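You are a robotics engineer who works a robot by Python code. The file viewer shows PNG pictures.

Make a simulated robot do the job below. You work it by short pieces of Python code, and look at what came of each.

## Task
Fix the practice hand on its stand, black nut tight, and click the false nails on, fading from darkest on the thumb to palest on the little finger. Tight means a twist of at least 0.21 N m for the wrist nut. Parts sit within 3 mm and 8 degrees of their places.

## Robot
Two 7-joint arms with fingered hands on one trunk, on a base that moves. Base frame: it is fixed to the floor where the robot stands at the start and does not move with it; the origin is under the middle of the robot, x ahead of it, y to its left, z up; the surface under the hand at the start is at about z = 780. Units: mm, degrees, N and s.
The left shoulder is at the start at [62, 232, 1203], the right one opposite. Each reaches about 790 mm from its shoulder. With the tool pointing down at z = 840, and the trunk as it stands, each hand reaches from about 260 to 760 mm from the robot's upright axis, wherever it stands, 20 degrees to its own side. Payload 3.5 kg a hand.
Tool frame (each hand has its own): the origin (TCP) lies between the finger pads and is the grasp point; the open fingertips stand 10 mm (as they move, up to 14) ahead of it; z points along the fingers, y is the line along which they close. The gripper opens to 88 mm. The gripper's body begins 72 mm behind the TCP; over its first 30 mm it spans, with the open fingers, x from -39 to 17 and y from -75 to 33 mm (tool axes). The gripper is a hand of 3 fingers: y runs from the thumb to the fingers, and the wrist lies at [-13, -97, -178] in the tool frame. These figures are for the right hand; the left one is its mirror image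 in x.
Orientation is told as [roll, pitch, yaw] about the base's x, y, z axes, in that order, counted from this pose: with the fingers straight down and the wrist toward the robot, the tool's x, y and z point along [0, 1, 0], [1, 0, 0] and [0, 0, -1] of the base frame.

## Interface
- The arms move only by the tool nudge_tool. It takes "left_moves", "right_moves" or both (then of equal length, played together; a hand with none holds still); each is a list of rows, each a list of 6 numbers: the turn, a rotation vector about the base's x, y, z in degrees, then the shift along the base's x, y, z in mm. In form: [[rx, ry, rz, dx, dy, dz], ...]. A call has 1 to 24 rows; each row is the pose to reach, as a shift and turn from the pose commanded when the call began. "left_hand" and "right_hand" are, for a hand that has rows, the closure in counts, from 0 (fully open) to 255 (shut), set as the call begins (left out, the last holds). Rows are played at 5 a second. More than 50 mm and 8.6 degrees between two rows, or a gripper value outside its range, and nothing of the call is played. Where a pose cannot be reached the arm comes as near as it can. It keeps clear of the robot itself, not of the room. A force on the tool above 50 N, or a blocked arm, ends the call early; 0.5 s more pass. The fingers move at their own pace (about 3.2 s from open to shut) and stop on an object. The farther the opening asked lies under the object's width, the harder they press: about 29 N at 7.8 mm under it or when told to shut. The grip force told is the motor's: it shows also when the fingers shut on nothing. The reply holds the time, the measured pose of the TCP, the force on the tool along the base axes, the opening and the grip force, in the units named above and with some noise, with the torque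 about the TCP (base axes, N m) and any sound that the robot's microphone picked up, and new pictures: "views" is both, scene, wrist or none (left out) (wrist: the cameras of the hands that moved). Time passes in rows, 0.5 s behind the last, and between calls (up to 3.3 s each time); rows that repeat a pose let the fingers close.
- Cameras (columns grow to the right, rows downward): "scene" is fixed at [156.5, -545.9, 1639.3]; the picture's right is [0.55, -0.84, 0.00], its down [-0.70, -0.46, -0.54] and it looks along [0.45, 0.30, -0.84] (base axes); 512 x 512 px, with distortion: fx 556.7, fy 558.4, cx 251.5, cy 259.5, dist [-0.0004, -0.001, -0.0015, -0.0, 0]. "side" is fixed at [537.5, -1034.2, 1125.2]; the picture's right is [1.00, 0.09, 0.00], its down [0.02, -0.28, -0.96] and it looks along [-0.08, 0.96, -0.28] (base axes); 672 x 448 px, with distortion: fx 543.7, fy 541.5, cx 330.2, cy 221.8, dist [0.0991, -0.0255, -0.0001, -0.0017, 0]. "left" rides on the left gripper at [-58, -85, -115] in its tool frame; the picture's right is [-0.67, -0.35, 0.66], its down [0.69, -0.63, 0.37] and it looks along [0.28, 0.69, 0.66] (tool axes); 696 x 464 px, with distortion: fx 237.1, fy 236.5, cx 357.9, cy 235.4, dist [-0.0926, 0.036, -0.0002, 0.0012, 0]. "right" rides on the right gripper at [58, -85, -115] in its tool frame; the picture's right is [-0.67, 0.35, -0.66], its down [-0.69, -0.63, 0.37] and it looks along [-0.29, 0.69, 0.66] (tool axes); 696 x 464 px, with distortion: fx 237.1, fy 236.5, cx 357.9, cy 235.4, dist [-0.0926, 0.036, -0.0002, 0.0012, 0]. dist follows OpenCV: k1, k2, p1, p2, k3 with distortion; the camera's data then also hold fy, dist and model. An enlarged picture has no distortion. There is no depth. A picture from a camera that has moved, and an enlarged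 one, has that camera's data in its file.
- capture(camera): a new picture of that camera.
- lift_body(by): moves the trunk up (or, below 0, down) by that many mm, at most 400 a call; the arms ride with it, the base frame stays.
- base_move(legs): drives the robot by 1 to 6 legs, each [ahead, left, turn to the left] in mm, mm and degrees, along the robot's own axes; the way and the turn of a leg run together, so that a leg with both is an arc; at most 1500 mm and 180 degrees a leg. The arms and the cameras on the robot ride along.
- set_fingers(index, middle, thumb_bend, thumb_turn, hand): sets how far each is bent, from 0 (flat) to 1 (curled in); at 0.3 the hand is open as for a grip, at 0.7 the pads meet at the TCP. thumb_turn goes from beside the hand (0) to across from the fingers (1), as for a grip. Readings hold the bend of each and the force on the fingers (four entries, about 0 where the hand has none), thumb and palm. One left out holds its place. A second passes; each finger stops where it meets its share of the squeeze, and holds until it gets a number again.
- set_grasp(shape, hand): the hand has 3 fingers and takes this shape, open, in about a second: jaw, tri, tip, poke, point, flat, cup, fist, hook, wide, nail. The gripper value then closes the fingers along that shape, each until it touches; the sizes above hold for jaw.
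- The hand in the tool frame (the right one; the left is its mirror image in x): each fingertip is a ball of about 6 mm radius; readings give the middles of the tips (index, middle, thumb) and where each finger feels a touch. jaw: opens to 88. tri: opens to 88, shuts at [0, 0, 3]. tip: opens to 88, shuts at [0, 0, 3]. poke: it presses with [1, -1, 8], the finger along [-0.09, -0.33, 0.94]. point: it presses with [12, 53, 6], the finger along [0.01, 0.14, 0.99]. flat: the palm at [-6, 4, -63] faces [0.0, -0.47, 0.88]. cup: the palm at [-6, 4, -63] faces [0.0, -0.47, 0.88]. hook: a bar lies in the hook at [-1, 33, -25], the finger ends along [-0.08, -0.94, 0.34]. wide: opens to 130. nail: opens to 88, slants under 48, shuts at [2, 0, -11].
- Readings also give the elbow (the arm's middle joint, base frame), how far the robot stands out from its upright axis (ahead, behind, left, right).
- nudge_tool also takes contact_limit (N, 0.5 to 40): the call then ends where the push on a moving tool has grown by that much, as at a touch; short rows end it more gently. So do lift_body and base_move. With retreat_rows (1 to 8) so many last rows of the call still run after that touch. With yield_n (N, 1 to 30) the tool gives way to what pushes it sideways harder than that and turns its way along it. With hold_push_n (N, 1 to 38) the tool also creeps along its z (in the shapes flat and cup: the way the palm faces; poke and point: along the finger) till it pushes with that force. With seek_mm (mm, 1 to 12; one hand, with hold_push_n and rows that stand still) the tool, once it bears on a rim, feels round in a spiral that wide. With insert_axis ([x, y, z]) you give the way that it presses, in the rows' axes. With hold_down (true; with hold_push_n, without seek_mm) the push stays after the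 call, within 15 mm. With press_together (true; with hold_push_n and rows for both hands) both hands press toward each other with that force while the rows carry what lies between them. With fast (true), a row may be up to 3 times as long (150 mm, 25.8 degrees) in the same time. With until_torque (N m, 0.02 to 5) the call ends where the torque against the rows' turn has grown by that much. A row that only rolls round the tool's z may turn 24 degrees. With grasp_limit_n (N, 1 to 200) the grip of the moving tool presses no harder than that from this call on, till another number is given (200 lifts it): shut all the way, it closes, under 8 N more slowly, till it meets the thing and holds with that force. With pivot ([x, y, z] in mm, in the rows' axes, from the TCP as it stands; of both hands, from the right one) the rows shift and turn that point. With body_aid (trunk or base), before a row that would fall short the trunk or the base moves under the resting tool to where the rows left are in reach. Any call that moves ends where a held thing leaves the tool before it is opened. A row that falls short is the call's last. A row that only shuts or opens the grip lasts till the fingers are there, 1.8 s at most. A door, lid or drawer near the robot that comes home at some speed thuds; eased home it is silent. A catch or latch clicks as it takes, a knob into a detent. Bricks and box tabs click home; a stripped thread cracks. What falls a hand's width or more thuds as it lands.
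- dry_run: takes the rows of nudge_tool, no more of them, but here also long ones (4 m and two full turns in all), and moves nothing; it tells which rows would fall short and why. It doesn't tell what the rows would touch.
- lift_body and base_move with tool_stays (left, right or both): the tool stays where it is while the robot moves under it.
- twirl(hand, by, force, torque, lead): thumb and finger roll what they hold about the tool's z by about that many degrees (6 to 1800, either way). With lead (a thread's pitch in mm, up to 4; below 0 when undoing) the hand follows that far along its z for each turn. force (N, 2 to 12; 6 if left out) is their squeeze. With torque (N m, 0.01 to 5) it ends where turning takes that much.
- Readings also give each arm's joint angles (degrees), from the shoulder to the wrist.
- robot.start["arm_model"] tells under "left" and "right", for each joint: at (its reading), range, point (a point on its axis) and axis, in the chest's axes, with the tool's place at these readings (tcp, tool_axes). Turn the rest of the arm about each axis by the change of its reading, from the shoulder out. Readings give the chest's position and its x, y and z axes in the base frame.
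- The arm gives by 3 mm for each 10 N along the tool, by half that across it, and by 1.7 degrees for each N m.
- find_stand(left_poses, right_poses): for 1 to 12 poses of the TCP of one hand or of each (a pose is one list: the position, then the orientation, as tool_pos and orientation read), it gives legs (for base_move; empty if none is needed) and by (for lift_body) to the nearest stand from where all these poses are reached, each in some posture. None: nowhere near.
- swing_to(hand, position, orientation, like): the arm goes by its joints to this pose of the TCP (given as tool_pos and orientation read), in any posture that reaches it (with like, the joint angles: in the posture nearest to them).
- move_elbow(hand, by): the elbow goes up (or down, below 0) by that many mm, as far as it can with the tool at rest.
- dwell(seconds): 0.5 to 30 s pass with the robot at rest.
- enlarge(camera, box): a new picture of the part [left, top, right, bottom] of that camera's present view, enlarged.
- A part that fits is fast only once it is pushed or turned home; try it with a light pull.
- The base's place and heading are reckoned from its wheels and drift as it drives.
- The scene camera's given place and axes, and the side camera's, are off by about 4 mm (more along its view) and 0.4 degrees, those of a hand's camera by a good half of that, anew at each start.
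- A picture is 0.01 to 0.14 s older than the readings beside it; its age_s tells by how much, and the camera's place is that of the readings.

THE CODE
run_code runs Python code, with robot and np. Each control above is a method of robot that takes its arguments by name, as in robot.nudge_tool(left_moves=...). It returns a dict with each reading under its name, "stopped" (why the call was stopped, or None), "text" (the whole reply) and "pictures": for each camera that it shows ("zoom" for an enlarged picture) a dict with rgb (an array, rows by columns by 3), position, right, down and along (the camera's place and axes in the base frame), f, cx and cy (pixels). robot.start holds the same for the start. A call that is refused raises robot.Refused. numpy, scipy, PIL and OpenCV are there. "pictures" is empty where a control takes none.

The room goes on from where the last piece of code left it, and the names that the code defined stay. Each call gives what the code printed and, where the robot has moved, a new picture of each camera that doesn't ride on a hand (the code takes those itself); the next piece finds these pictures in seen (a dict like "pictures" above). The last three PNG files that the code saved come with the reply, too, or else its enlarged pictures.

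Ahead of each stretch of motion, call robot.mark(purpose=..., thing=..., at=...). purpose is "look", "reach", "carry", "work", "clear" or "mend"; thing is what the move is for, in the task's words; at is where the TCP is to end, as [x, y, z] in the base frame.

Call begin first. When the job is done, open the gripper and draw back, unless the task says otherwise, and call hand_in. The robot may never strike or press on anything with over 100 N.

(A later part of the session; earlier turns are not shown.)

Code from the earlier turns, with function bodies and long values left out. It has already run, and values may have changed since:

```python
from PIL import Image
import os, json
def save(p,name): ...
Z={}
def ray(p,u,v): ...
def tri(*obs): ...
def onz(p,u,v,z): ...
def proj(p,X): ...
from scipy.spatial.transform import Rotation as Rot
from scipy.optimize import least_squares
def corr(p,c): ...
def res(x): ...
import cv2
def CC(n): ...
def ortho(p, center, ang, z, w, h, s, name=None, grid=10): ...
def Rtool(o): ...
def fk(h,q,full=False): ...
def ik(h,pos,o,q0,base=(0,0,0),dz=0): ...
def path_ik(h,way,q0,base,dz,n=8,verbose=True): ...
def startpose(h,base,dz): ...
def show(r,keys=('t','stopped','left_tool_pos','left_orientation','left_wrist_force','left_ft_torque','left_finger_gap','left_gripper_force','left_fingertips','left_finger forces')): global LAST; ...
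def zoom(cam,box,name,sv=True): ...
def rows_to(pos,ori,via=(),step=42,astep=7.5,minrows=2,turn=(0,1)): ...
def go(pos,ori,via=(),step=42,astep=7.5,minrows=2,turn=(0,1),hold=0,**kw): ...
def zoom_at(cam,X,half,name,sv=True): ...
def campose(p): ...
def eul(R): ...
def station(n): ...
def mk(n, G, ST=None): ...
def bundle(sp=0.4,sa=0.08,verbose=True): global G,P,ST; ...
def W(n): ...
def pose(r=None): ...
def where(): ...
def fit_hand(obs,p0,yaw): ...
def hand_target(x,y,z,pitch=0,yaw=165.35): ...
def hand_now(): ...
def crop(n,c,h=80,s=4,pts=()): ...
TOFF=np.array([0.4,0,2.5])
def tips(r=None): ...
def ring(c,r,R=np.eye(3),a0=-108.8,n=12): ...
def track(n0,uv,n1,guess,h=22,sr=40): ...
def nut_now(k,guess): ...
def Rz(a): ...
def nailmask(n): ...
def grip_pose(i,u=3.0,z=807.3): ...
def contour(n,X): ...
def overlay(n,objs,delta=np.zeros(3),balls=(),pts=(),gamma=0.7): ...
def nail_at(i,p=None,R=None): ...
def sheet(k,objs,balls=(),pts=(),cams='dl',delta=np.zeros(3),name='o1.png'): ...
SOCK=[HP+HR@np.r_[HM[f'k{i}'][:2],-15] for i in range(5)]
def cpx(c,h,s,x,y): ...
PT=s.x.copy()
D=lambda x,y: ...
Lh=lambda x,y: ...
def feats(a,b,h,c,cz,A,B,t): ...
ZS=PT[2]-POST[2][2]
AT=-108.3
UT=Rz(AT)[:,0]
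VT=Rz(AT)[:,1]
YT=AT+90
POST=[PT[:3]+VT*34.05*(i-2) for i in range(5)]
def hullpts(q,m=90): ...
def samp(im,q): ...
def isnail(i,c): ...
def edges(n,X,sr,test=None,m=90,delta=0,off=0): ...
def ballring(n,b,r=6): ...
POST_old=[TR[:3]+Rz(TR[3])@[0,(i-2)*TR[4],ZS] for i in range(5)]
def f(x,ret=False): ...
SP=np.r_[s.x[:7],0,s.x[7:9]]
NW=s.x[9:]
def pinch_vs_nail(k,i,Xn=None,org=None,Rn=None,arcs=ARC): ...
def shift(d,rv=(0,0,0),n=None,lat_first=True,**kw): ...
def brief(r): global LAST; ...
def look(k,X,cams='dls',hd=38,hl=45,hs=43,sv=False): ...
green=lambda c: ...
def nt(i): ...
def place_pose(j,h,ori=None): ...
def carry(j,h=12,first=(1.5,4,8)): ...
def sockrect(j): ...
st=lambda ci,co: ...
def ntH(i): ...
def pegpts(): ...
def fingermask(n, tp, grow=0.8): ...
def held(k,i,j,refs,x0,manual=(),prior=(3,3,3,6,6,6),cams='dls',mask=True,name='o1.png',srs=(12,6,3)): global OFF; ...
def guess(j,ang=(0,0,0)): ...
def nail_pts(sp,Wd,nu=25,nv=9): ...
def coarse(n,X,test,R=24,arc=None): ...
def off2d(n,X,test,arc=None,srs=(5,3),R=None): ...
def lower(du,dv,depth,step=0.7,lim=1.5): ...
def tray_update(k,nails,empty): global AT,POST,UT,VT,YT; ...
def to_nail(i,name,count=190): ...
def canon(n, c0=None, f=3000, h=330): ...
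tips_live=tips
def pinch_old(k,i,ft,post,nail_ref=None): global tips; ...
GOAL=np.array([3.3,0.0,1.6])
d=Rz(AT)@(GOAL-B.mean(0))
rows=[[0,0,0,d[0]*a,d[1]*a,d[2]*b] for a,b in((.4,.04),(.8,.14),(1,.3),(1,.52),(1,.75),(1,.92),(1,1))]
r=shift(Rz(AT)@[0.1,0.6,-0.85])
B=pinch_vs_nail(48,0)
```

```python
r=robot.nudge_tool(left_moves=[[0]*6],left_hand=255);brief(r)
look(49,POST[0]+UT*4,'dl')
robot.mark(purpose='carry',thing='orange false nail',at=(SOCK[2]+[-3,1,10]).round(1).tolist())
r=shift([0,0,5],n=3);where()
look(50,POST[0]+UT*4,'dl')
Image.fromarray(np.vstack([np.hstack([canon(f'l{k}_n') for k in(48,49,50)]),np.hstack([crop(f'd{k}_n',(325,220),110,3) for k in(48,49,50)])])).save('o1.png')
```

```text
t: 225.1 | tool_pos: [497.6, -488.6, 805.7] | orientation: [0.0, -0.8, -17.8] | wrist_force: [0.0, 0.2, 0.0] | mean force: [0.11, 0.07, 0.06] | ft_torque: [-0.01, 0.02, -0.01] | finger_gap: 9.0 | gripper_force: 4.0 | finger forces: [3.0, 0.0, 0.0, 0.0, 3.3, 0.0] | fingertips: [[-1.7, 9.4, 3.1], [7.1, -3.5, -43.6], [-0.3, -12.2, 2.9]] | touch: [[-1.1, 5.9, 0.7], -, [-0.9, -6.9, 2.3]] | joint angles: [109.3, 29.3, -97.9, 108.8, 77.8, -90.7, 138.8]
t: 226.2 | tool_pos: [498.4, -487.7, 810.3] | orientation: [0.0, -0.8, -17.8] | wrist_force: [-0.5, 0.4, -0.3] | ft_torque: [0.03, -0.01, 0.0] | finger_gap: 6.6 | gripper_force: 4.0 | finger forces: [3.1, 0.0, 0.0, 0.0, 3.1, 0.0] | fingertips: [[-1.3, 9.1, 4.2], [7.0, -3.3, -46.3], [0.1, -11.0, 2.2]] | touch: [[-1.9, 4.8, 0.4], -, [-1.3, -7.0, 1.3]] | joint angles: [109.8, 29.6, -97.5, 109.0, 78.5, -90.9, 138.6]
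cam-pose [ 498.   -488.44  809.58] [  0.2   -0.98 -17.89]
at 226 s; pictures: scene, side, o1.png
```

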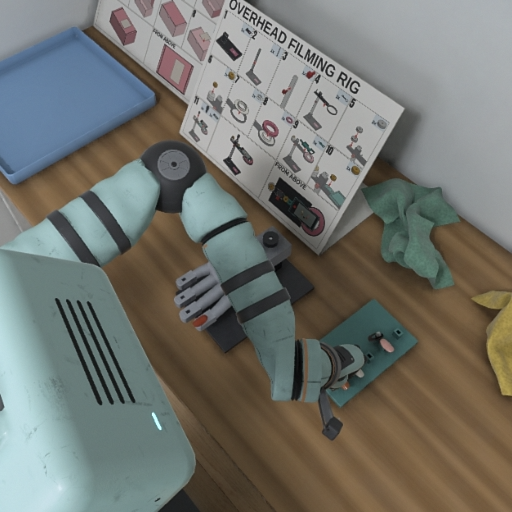

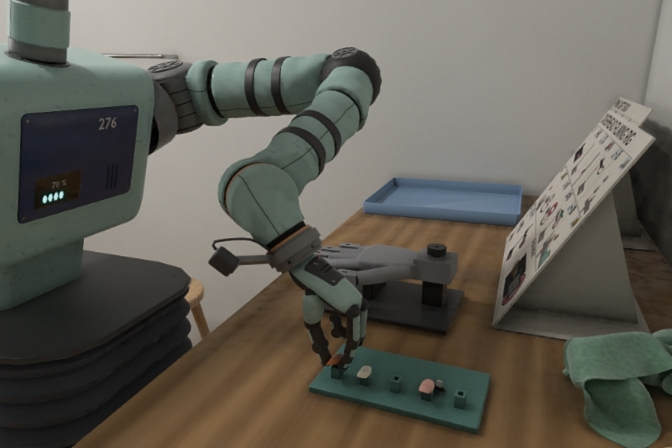

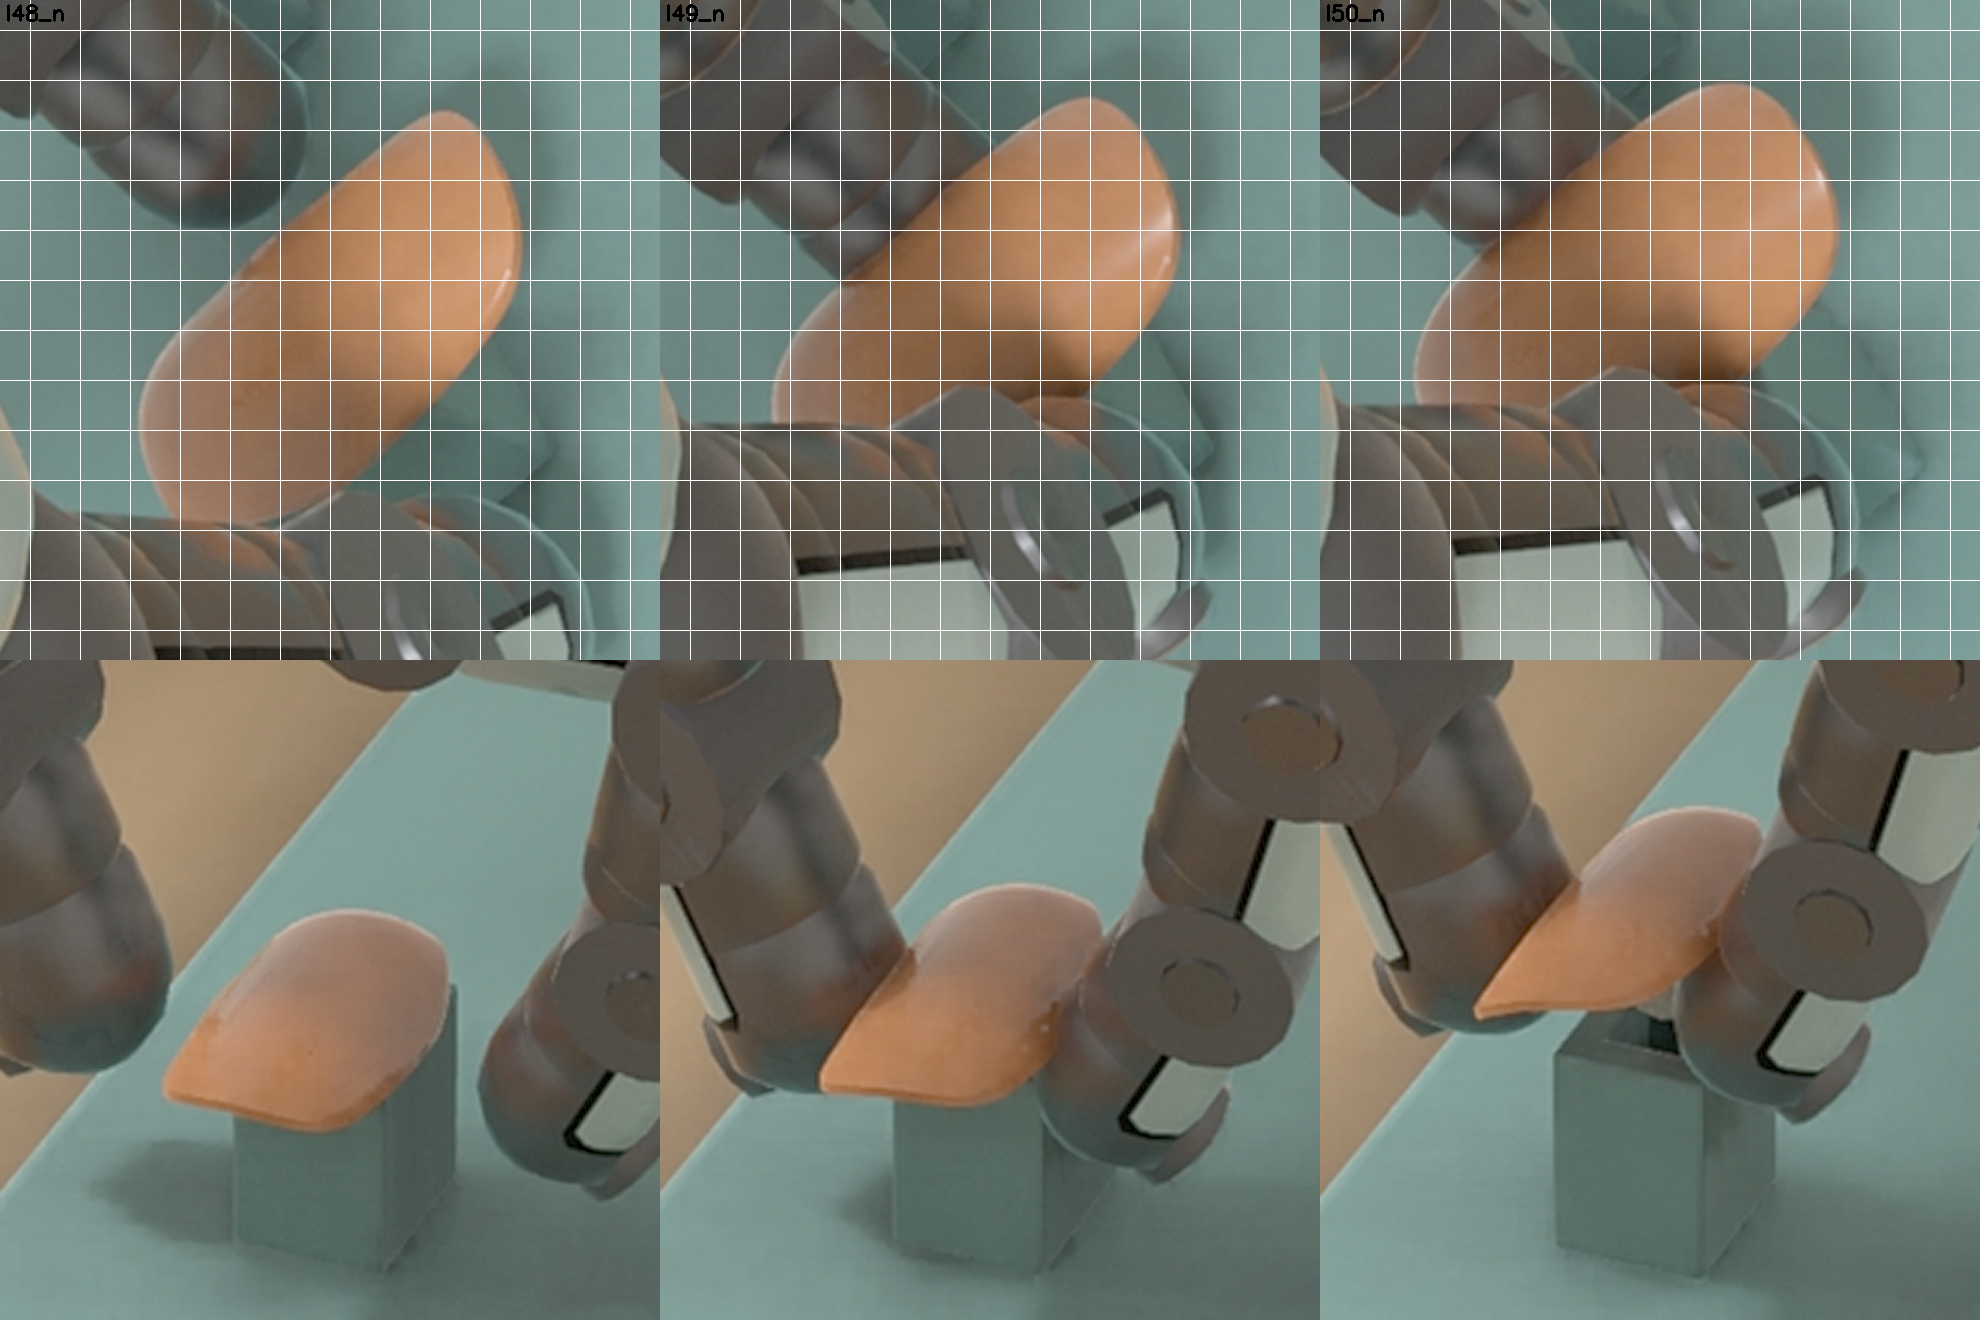

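```python
def fit6(views,i,org,R0_,x0,prior=(3,3,3,15,15,15),srs=(14,8,5,3),manual=(),mask=True,name='o1.png',extra=()):
    # views: {picture: 2D offset}
    tp=tips();cs={n:W(n) for n in views};L=nail_pts(SP,NW[i]);x0=np.array(x0,float);x=x0.copy()
    def T(x,L): return org+(x[:3]+np.atleast_2d(L)@Rot.from_euler('xyz',x[3:],degrees=True).as_matrix().T)@R0_.T
    for sr in srs:
        Ed={}
        for n in cs:
            q,nr=edges(n,T(x,L),sr,nt(i),off=views[n],m=120)
            if mask:
                m=fingermask(n,tp,0);ok=m[q[:,1].astype(int),q[:,0].astype(int)]==0;q,nr=q[ok],nr[ok]
            Ed[n]=(q,nr)
        def f(x):
            r=[0.5*(((q-views[n])*nr).sum(1)-(proj(cs[n],T(x,L))@nr.T).max(0)) for n,(q,nr) in Ed.items() if len(q)]
            for n,p,u,v in manual: r.append(1.5*(proj(cs[n],T(x,p))[0]+views[n]-[u,v]))
            return np.concatenate(r+[(x-x0)/np.array(prior)])
        s=least_squares(f,x,loss='soft_l1',f_scale=0.7);x=s.x
    tip=((T(x,[0,0,-6])-org)@R0_)[0];print('nail',x,'peg tip',tip,{n:len(q) for n,(q,_) in Ed.items()})
    ims=[]
    for n in cs:
        c=(proj(cs[n],T(x,[3,0,-1]))[0]+views[n]).round();im=crop(n,c,110,3);tr=lambda q:((q-c+110)*3*16).astype(np.int32)
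        for X,col in[(T(x,L),(255,255,0)),(T(x,pegpts()),(0,255,255))]+[(e,(0,255,0)) for e in extra]:
            cv2.polylines(im,[cv2.convexHull(tr(proj(cs[n],X)+views[n]))],True,col,1,cv2.LINE_AA,4)
        for q in tr(Ed[n][0]): cv2.circle(im,tuple(int(v) for v in q),24,(0,0,255),-1,cv2.LINE_AA,4)
        ims.append(im)
    Image.fromarray(np.hstack(ims)).save(name);return x,tip
def postbox(i): return POST[i]+np.array([[a*6.35,b*5,c] for a in(1,-1) for b in(1,-1) for c in(0,-ZS)])@Rz(AT).T
def postsock(i): return POST[i]+np.array([[a*3.6,b*2.5,0] for a in(1,-1) for b in(1,-1)])@Rz(AT).T
look(51,POST[0]+UT*4+VT*8,'dl',hl=60)
od=off2d('d51_n',nail_at(1),nt(1),R=16)[0];ol=off2d('l51_n',nail_at(1),nt(1))[0];print(od,ol)
x,tip=fit6({'d51_n':od,'l51_n':ol},0,POST[0],Rz(AT),[0,1,7,20,0,0],extra=[postbox(0),postsock(0),nail_at(1)])
save(Z['l51_n'],'o2.png')
```

```text
[-9.32  1.98] [ 5.85 -0.18]
nail [ 0.63  0.31  8.04 16.39  2.25 -3.09] peg tip [0.5  2.01 2.29] {'d51_n': 44, 'l51_n': 58}
at 226 s; pictures: o1.png, o2.png
```

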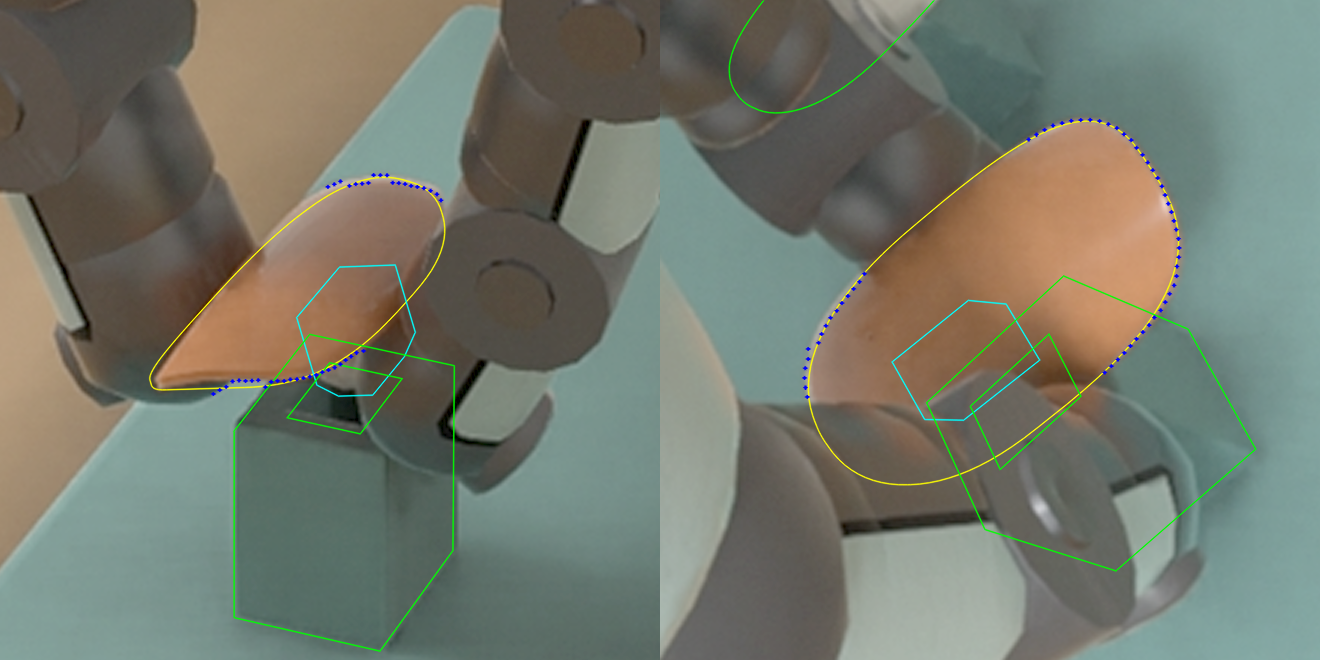

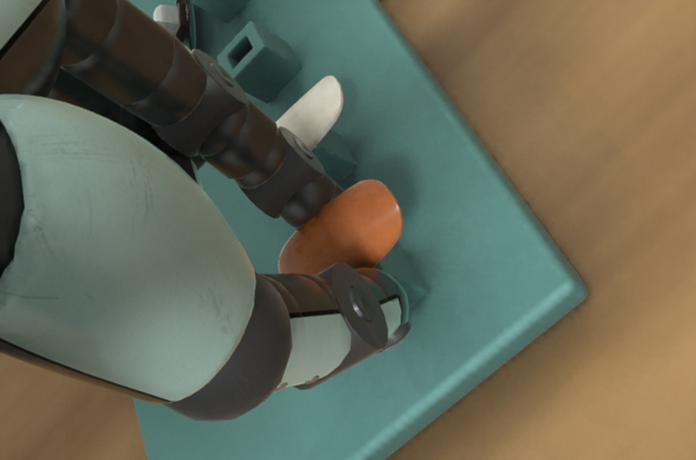

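```python
robot.mark(purpose='mend',thing='orange false nail',at=(POST[0]+UT*3.5+[0,0,7]).round(1).tolist())
r=shift(Rz(AT)@[-0.3,-1.3,-2.0],left_hand=219);where()
look(52,POST[0]+UT*4+VT*8,'dl',hl=60)
od=off2d('d52_n',nail_at(1),nt(1),R=16)[0];ol=off2d('l52_n',nail_at(1),nt(1))[0];print(od,ol)
x,tip=fit6({'d52_n':od,'l52_n':ol},0,POST[0],Rz(AT),[0,-1,5,15,0,0],extra=[postbox(0),postsock(0),nail_at(1)])
```

```text
t: 226.9 | tool_pos: [497.4, -486.2, 809.7] | orientation: [0.0, -0.9, -17.8] | wrist_force: [-0.2, 0.5, -0.1] | ft_torque: [-0.03, 0.01, -0.06] | finger_gap: 9.8 | gripper_force: 0.1 | finger forces: [0.5, 0.0, 0.0, 0.0, 0.0, 0.0] | fingertips: [[-0.5, 11.3, 3.2], [7.0, -3.3, -46.3], [0.0, -13.2, 3.0]] | touch: [[-1.6, 6.6, 7.0], -, -] | joint angles: [109.7, 29.6, -97.7, 109.4, 78.2, -91.0, 139.0]
cam-pose [ 497.6  -486.1   807.89] [  0.11  -0.92 -17.85]
[-9.36  1.98] [2.9  2.79]
nail [ 2.86  0.03  7.15 24.33 -0.05  2.46] peg tip [2.76 2.5  1.68] {'d52_n': 81, 'l52_n': 4}
at 227 s; pictures: scene, side, o1.png
```

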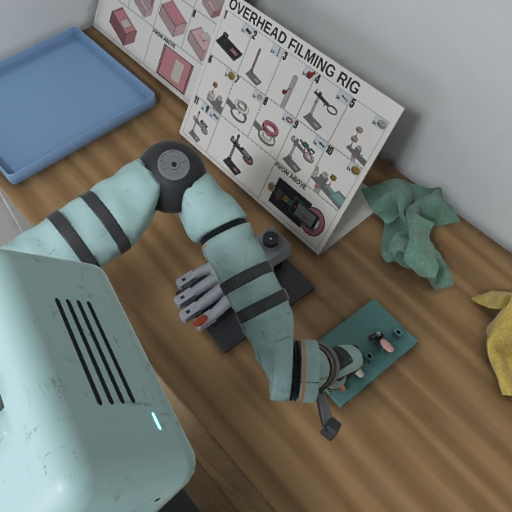

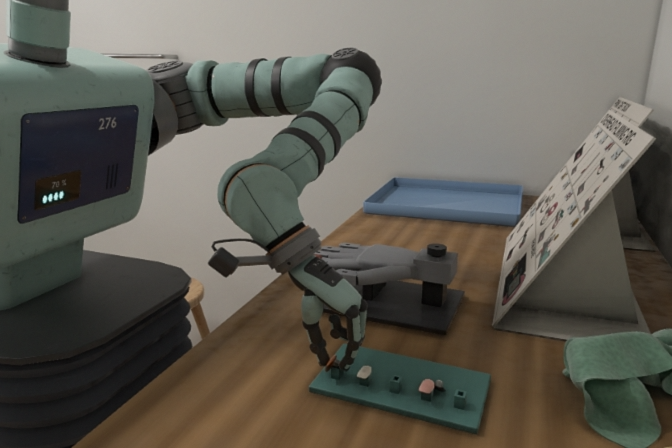

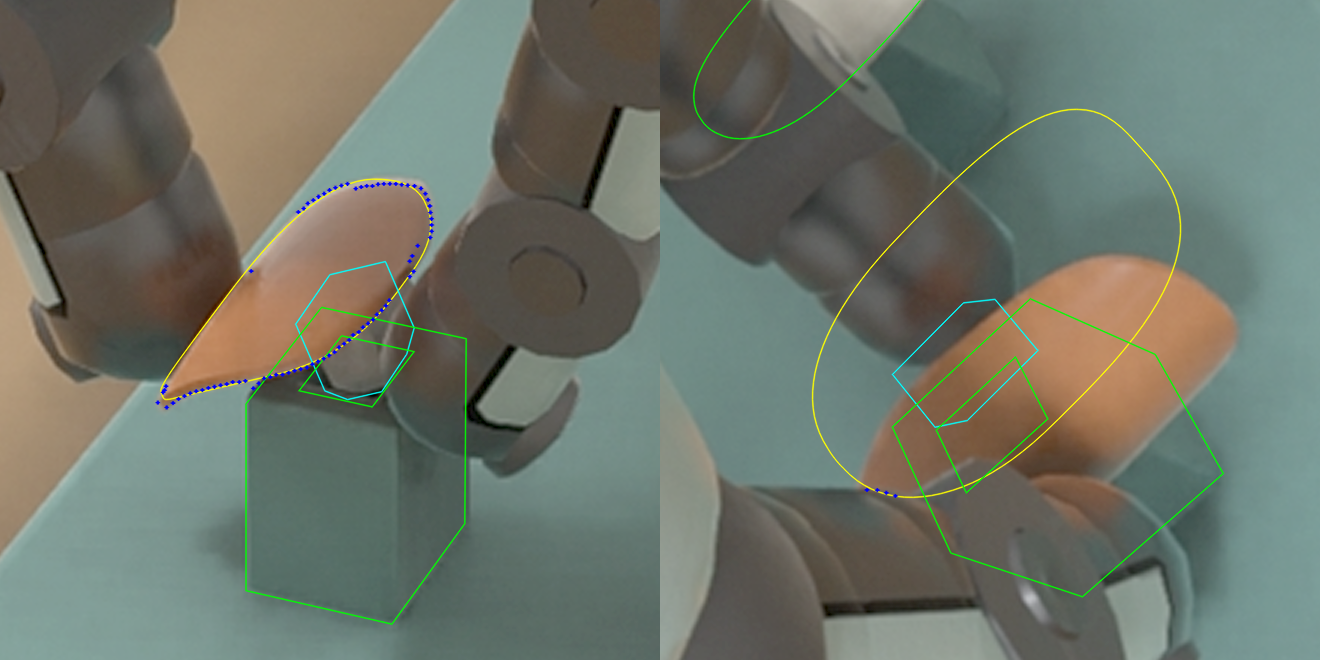

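```python
look(53,POST[0]+UT*4+VT*8,'dl',hl=60)
od=off2d('d53_n',nail_at(1),nt(1),R=16)[0];ol=off2d('l53_n',nail_at(1),nt(1))[0];print(od,ol)
x,tip=fit6({'d53_n':od,'l53_n':ol},0,POST[0],Rz(AT),[0.3,-2.5,3,30,3,0],extra=[postbox(0),postsock(0),nail_at(1)],srs=(20,12,8,5,3))
print((tips()-POST[0])@Rz(AT))
look(54,POST[0]+UT*3,'dls',hl=30,hd=20,hs=25)
Image.fromarray(np.hstack([crop('d54_n',(325,224),200,2),crop('l54_n',(355,230),200,2),crop('s54_n',(256,256),200,2)])).save('o2.png')
```

```text
[-9.39  1.98] [2.94 2.93]
nail [-0.85 -3.33  2.8  45.54  1.01  4.4 ] peg tip [-1.25  0.94 -1.4 ] {'d53_n': 69, 'l53_n': 55}
[[  2.7    9.1    3.52]
 [ -4.7   -6.27  52.81]
 [  2.19 -15.4    3.34]]
at 227 s; pictures: o1.png
```

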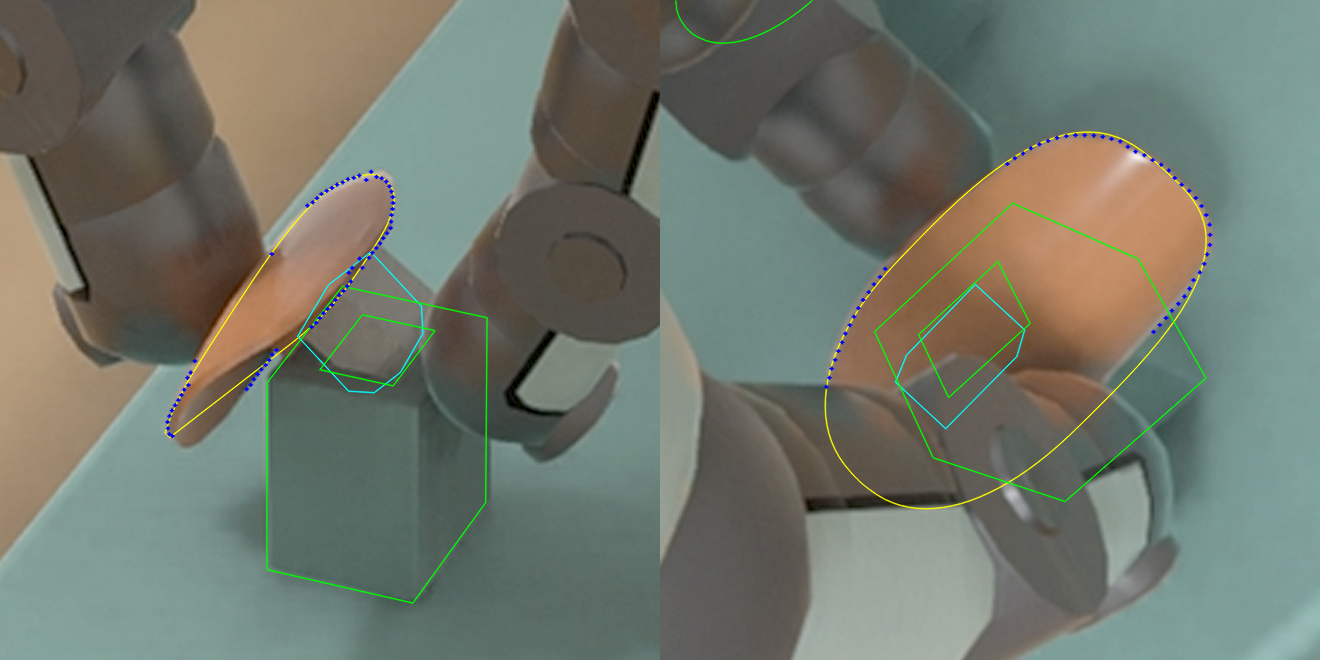

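```python
look(55,POST[0]+UT*3,'dls',hl=30,hd=20,hs=25)
Image.fromarray(np.hstack([crop('d55_n',(325,224),200,2),crop('l55_n',(355,230),200,2),crop('s55_n',(256,256),200,2)])).save('p55.png')
print(np.abs(Z['d55_n']['rgb'].astype(float)-Z['d54_n']['rgb']).max())
```

```text
5.0
at 227 s; pictures: none, as the robot has not moved
```

View /workdir/runs/start0/p55.png

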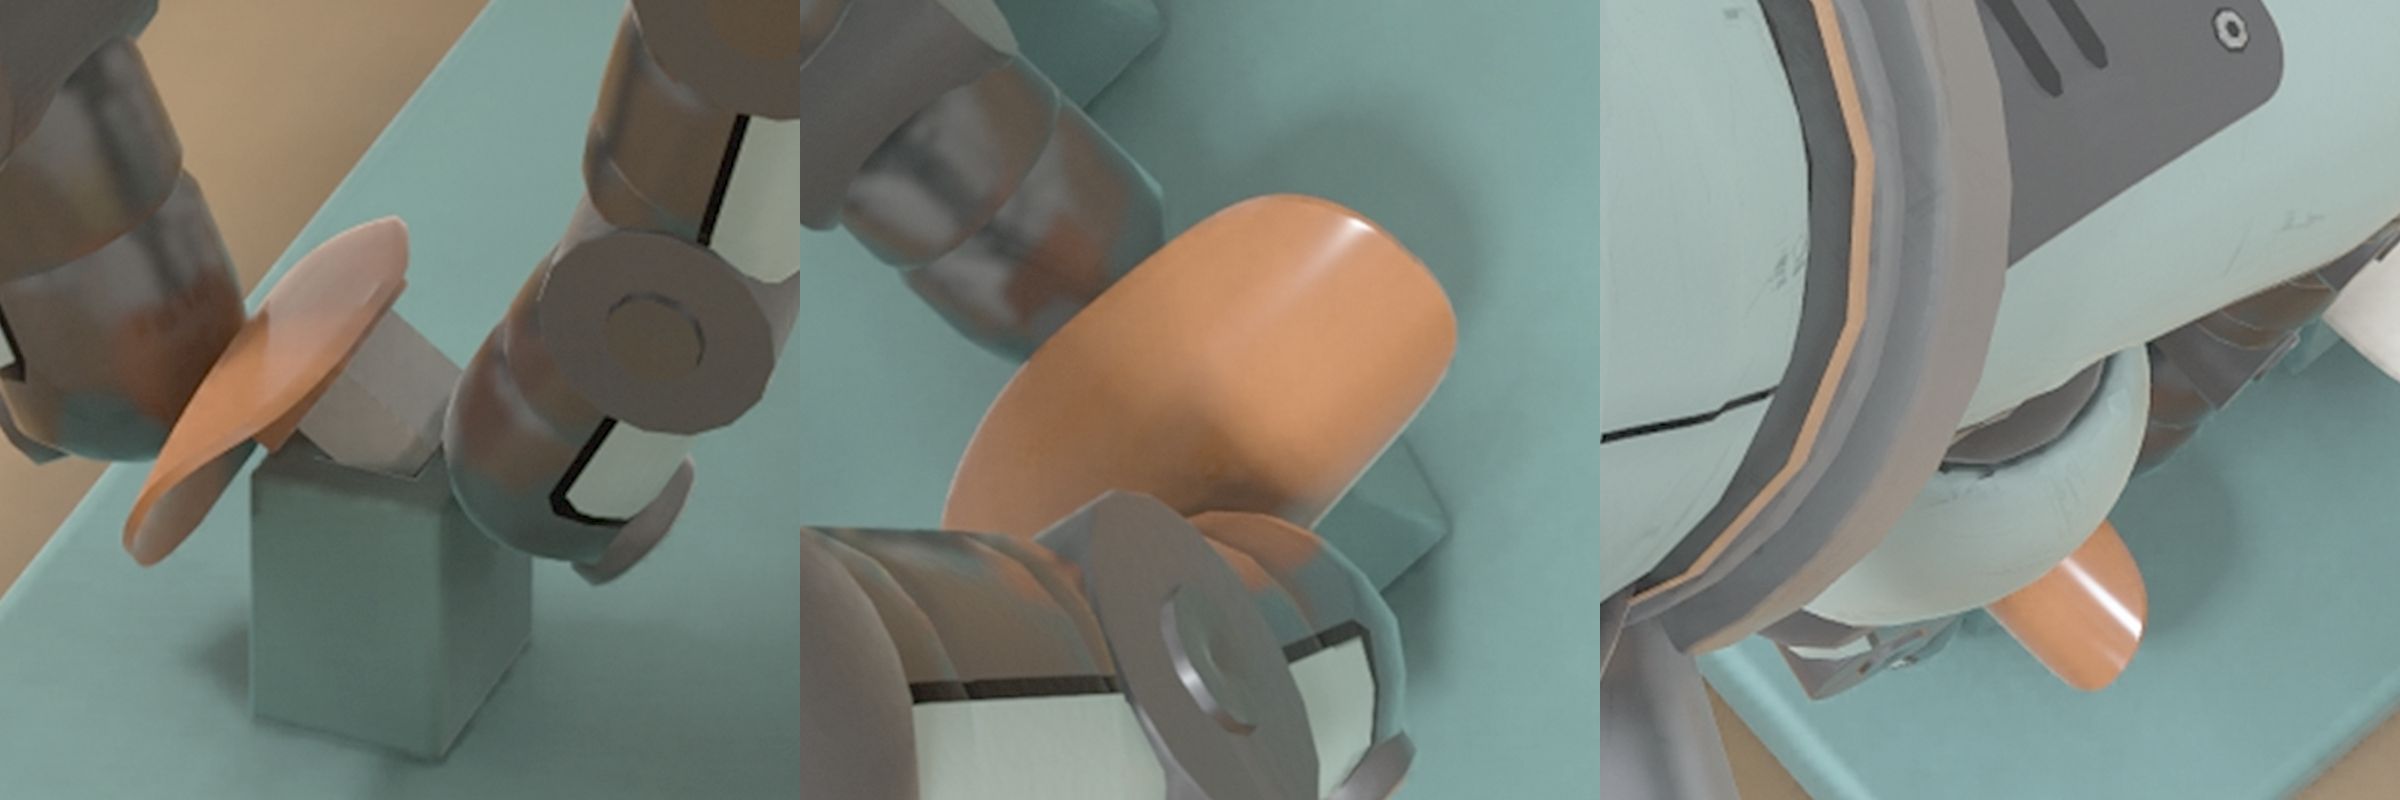

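```python
import itertools;_c=itertools.count(100)
def out(im):
    n=f'v{next(_c)}.png';Image.fromarray(im).save(n);return n
rows=[[0,0,0,*(Rz(AT)@[0,v,w]).tolist()] for v,w in((1.7,2.7),(3.5,5.1),(5.8,7.1))]
r=robot.nudge_tool(left_moves=rows);brief(r);where()
look(56,POST[0]+UT*3,'dl',hl=35,hd=24)
print(out(np.hstack([crop('d56_n',(325,204),200,2),crop('l56_n',(355,230),200,2)])))
```

```text
t: 228.5 | tool_pos: [505.3, -489.5, 815.6] | orientation: [0.0, -0.8, -17.8] | wrist_force: [0.3, -0.3, 0.5] | ft_torque: [-0.01, -0.01, 0.04] | finger_gap: 11.0 | gripper_force: 0.1 | finger forces: [0.0, 0.0, 0.0, 0.0, 0.1, 0.0] | fingertips: [[0.1, 12.4, 3.3], [7.8, -2.2, -40.4], [0.0, -13.2, 3.0]] | joint angles: [110.0, 30.1, -97.0, 108.3, 78.9, -90.4, 137.1]
cam-pose [ 504.59 -489.54  813.22] [  0.23  -0.99 -17.8 ]
v100.png
at 228 s; pictures: scene, side, v100.png
```

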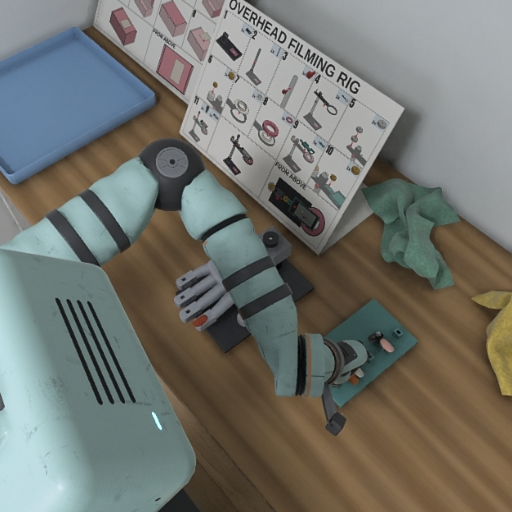

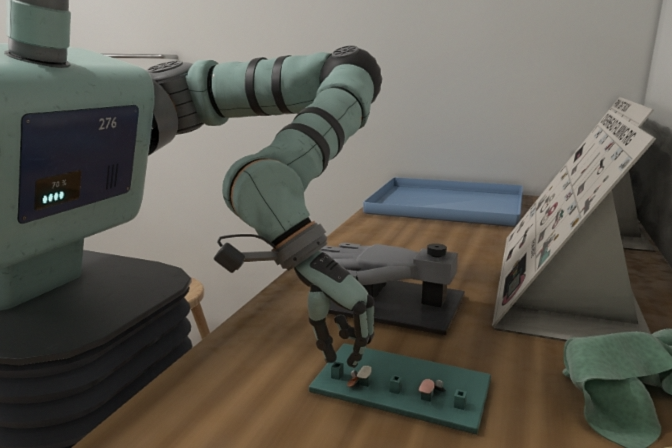

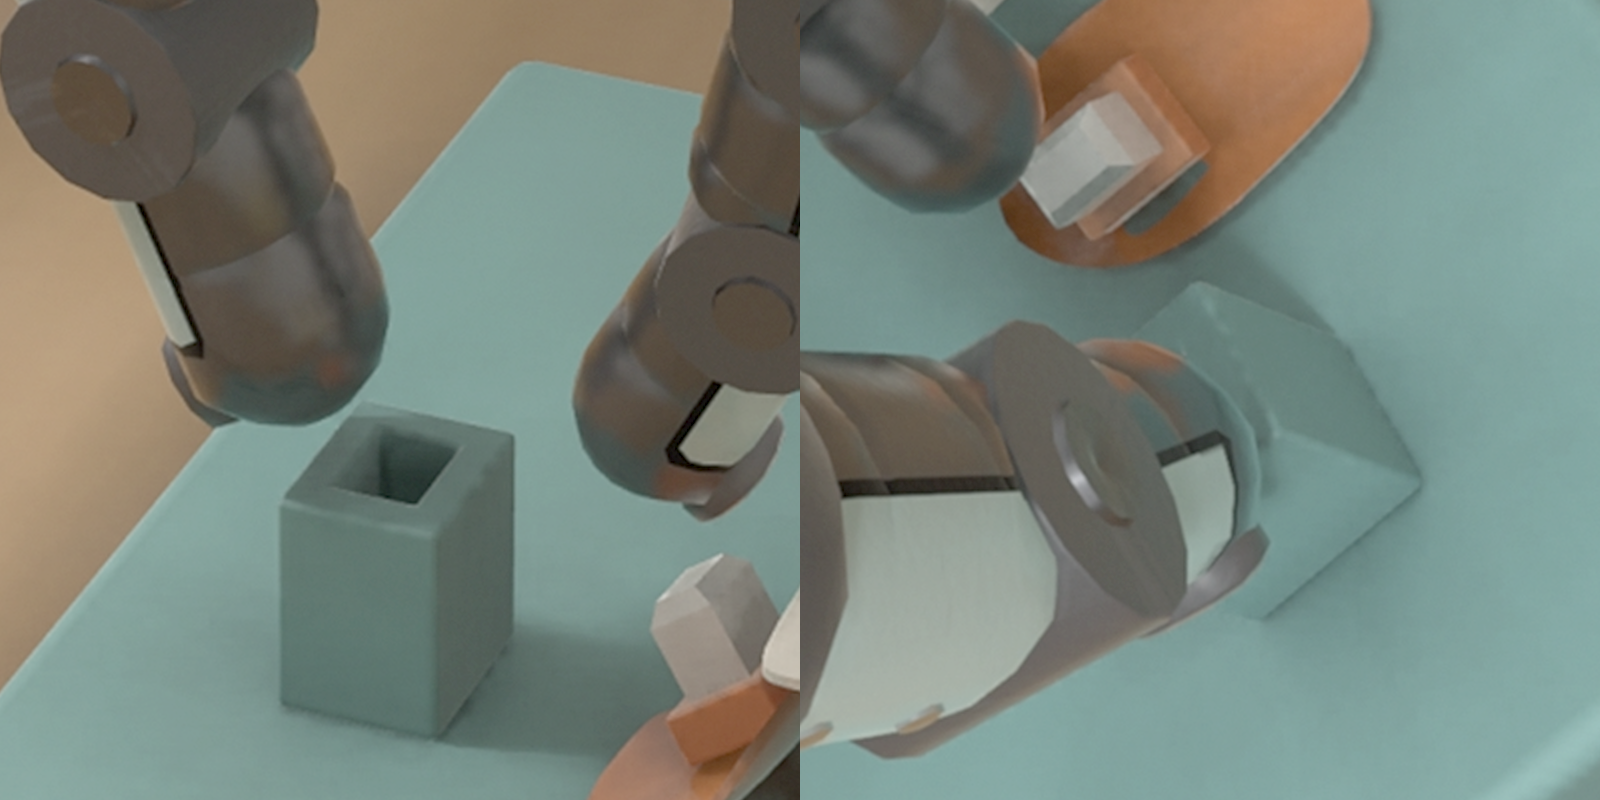

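```python
POST=[p+np.array([-1.7,0.3,0]) for p in POST]
g=POST[3]+UT*3.6+VT*0.6+[0,0,7.4];p0,_=pose()
robot.mark(purpose='reach',thing='pink false nail',at=g.round(1).tolist())
r=go(g+[0,0,12],[0,-1,YT],via=[p0+[2,-1,12],(p0+g)/2+[0,0,24]],minrows=9,left_hand=195,grasp_limit_n=1.6);where()
def fresh():
    n=f'v{next(_c)}.png';os.rename('o1.png',n);os.utime(n)
look(57,POST[3]+UT*4,'dl');B=pinch_vs_nail(57,3);fresh()
look(58,POST[0]+UT*10+VT*17,'ds',hd=24,hs=30)
out(np.hstack([crop('d58_n',(336,224),220,2),crop('s58_n',(256,256),220,2)]))
```

```text
t: 230.7
left_tool_pos: [593.1, -522.1, 820.4]
left_orientation: [0.1, -0.7, -17.8]
left_wrist_force: [0.8, 0.0, -0.1]
left_ft_torque: [-0.02, 0.01, -0.04]
left_finger_gap: 18.0
left_gripper_force: 0.1
left_shape: tip
left_bend: [0.6, 0.93, 0.62, 1.0]
left_finger forces: [0.0, 0.1, 0.0, 0.0, 0.0, 0.0]
left_fingertips: [[0.0, 15.2, 2.7], [7.8, -2.2, -40.4], [-0.5, -16.9, 2.9]]
left_joint angles: [106.5, 27.5, -92.8, 86.4, 78.1, -80.0, 114.5]
left_elbow: [492.2, -205.8, 1086.0]
left joints allow a turn about the tool's z of: [120.0, -70.0]
trunk travel left (down, up): [-147.0, 308.0]
robot x, y, heading: [36.9, -320.5, -15.2]
cam-pose [ 594.46 -521.32  820.01] [  0.31  -0.87 -17.93]
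d57_n nail [2.66 4.44] n=86 e=0.5 | tip0 [-2.35  4.82] n=31 e=0.3 | tip2 [-4.13  1.03] n=30 e=0.4
l57_n nail [ -5.56 -10.96] n=64 e=0.8 | tip0 [-0.69 -1.75] n=40 e=0.5 | tip2 [-0.42  3.55] n=17 e=0.2
tip 0 u,v,w [ 5.32 14.55 15.69] [0.2, 0.2]
tip 2 u,v,w [  5.64 -18.12  15.59] [0.3, 0.3]
at 231 s; pictures: scene, side, v101.png, v102.png
```

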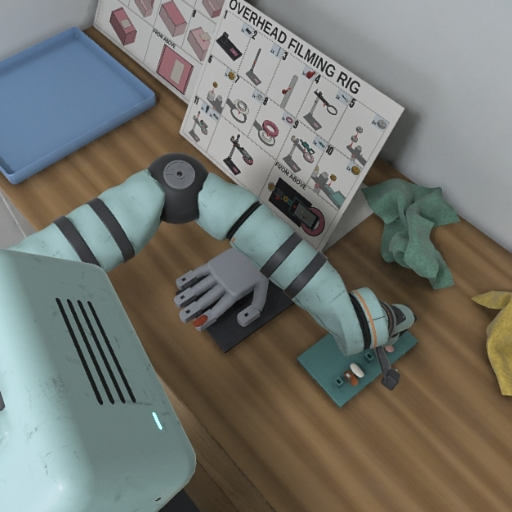

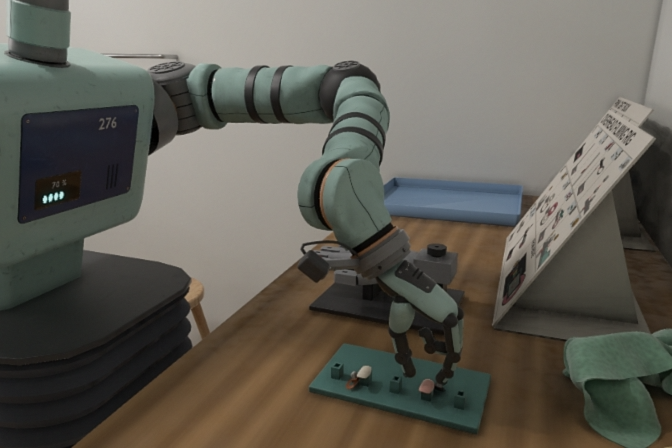

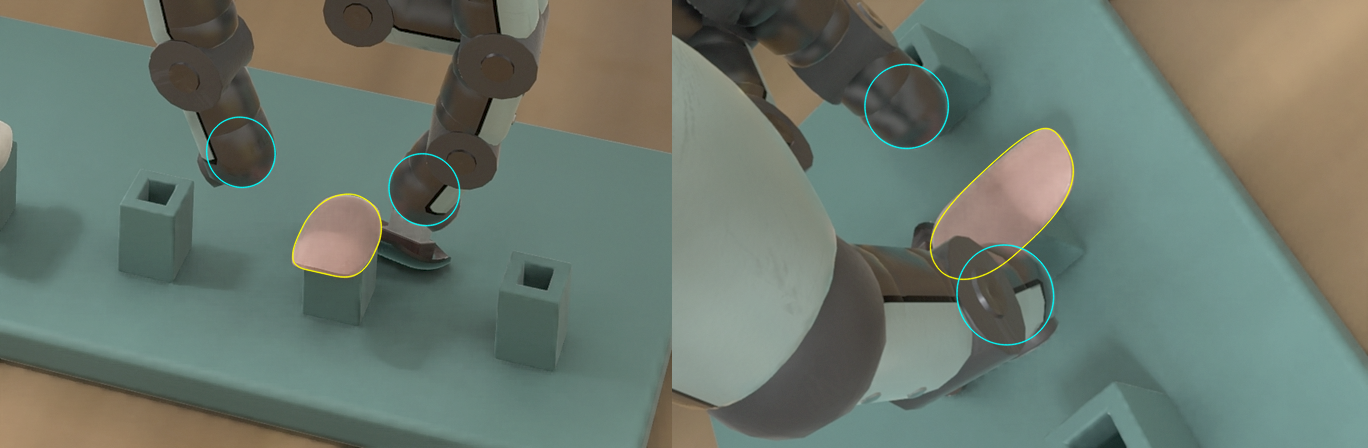

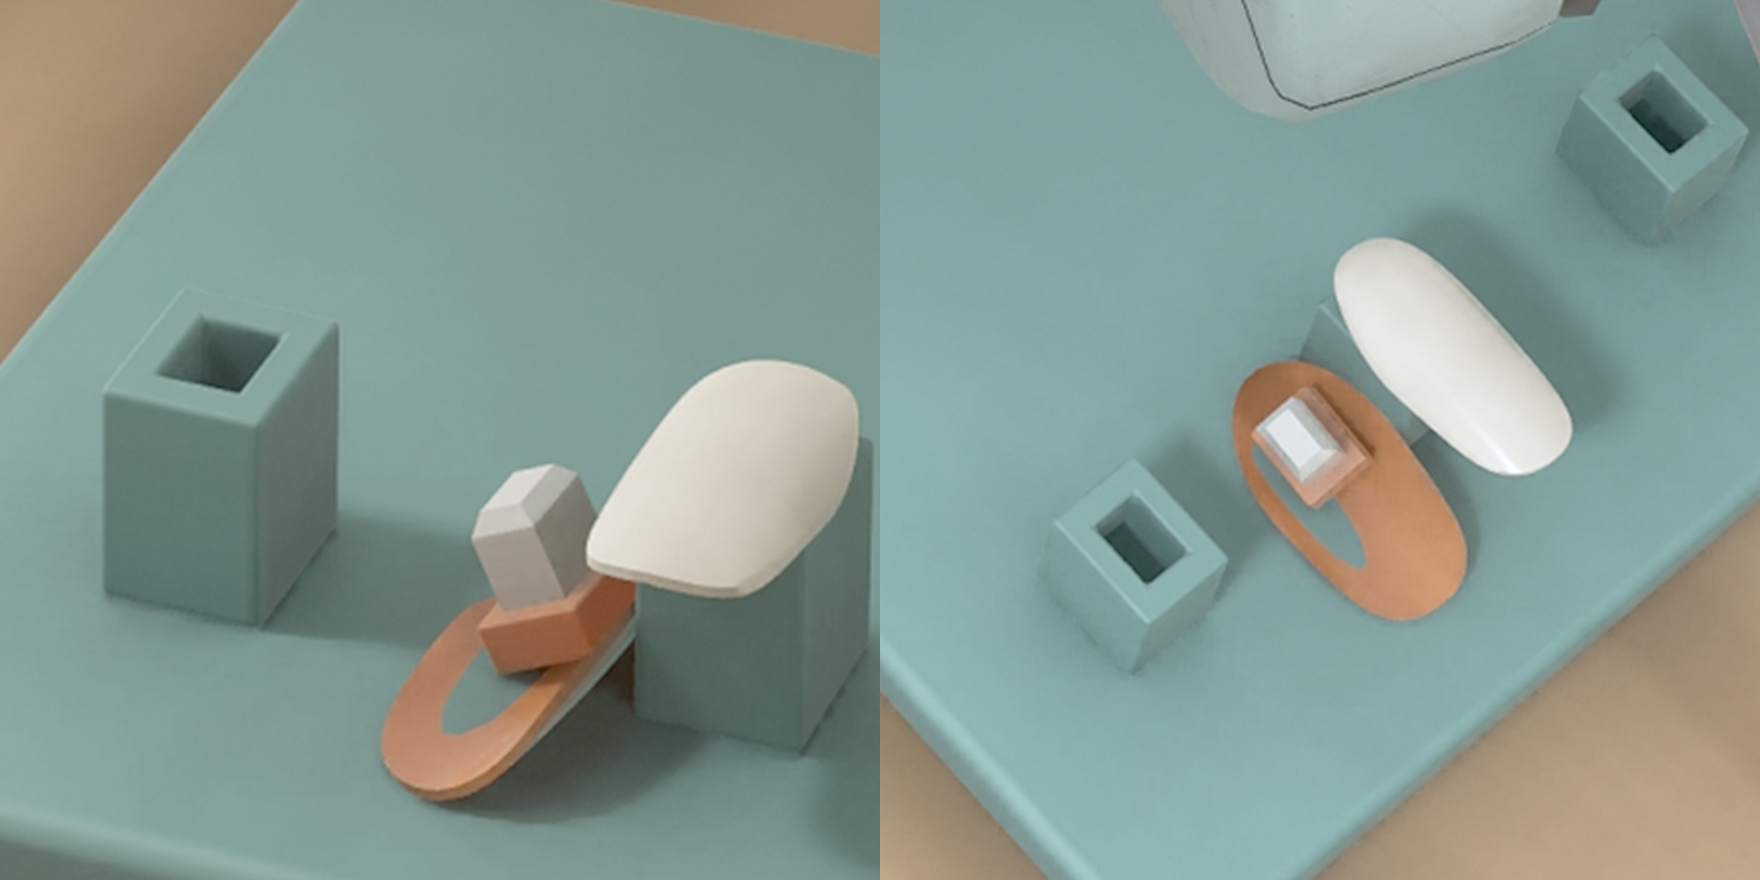

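```python
GOAL=np.array([3.3,0.0,2.1])
r=shift(Rz(AT)@(GOAL-B.mean(0)));where()
look(59,POST[3]+UT*4,'dl');B=pinch_vs_nail(59,3);print(GOAL-B.mean(0));fresh()
B32=pinch_old(32,4,[[0.3,16.9,3.6],[7.3,-3.3,-39.0],[0.4,-18.1,2.9]],PT[:3]+Rz(-108.3)[:,1]*68.1)
os.remove('o1.png')
out(np.hstack([canon(f'l{k}_n') for k in(32,59)]))
```

```text
t: 231.9 | tool_pos: [596.4, -518.4, 805.6] | orientation: [0.0, -0.9, -17.8] | wrist_force: [-1.2, -0.7, -0.6] | ft_torque: [-0.01, -0.01, 0.02] | finger_gap: 18.0 | gripper_force: 0.1 | finger forces: [0.0, 0.1, 0.1, 0.1, 0.1, 0.0] | fingertips: [[0.0, 15.2, 2.7], [7.8, -2.2, -40.4], [-0.5, -16.9, 2.9]] | joint angles: [105.0, 27.2, -93.3, 85.8, 76.0, -78.9, 114.5]
cam-pose [ 595.16 -519.48  805.64] [  0.18  -0.97 -17.91]
d59_n nail [2.61 4.44] n=87 e=0.5 | tip0 [ 8.99 -3.34] n=28 e=0.7 | tip2 [ 8.46 -5.72] n=30 e=0.3
l59_n nail [12.37 -7.78] n=68 e=0.7 | tip0 [-2.06 -1.28] n=40 e=0.4 | tip2 [-2.68  1.61] n=17 e=0.5
tip 0 u,v,w [ 1.6  16.3   2.49] [0.0, 0.0]
tip 2 u,v,w [  1.96 -16.15   1.99] [0.2, 0.2]
[ 1.52 -0.07 -0.14]
d32_n nail [0.49 1.59] n=87 e=0.5 | tip0 [-1.88 -2.21] n=32 e=0.4 | tip2 [-3.08  1.87] n=30 e=0.3
l32_n nail [ 0.36 -9.9 ] n=63 e=0.5 | tip0 [-3.94 -1.54] n=40 e=0.5 | tip2 [ 4.32 -2.9 ] n=17 e=0.4
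tip 0 u,v,w [ 3.11 17.8   2.29] [0.0, 0.0]
tip 2 u,v,w [  3.63 -17.43   1.99] [0.1, 0.1]
at 232 s; pictures: scene, side, v103.png, v104.png
```

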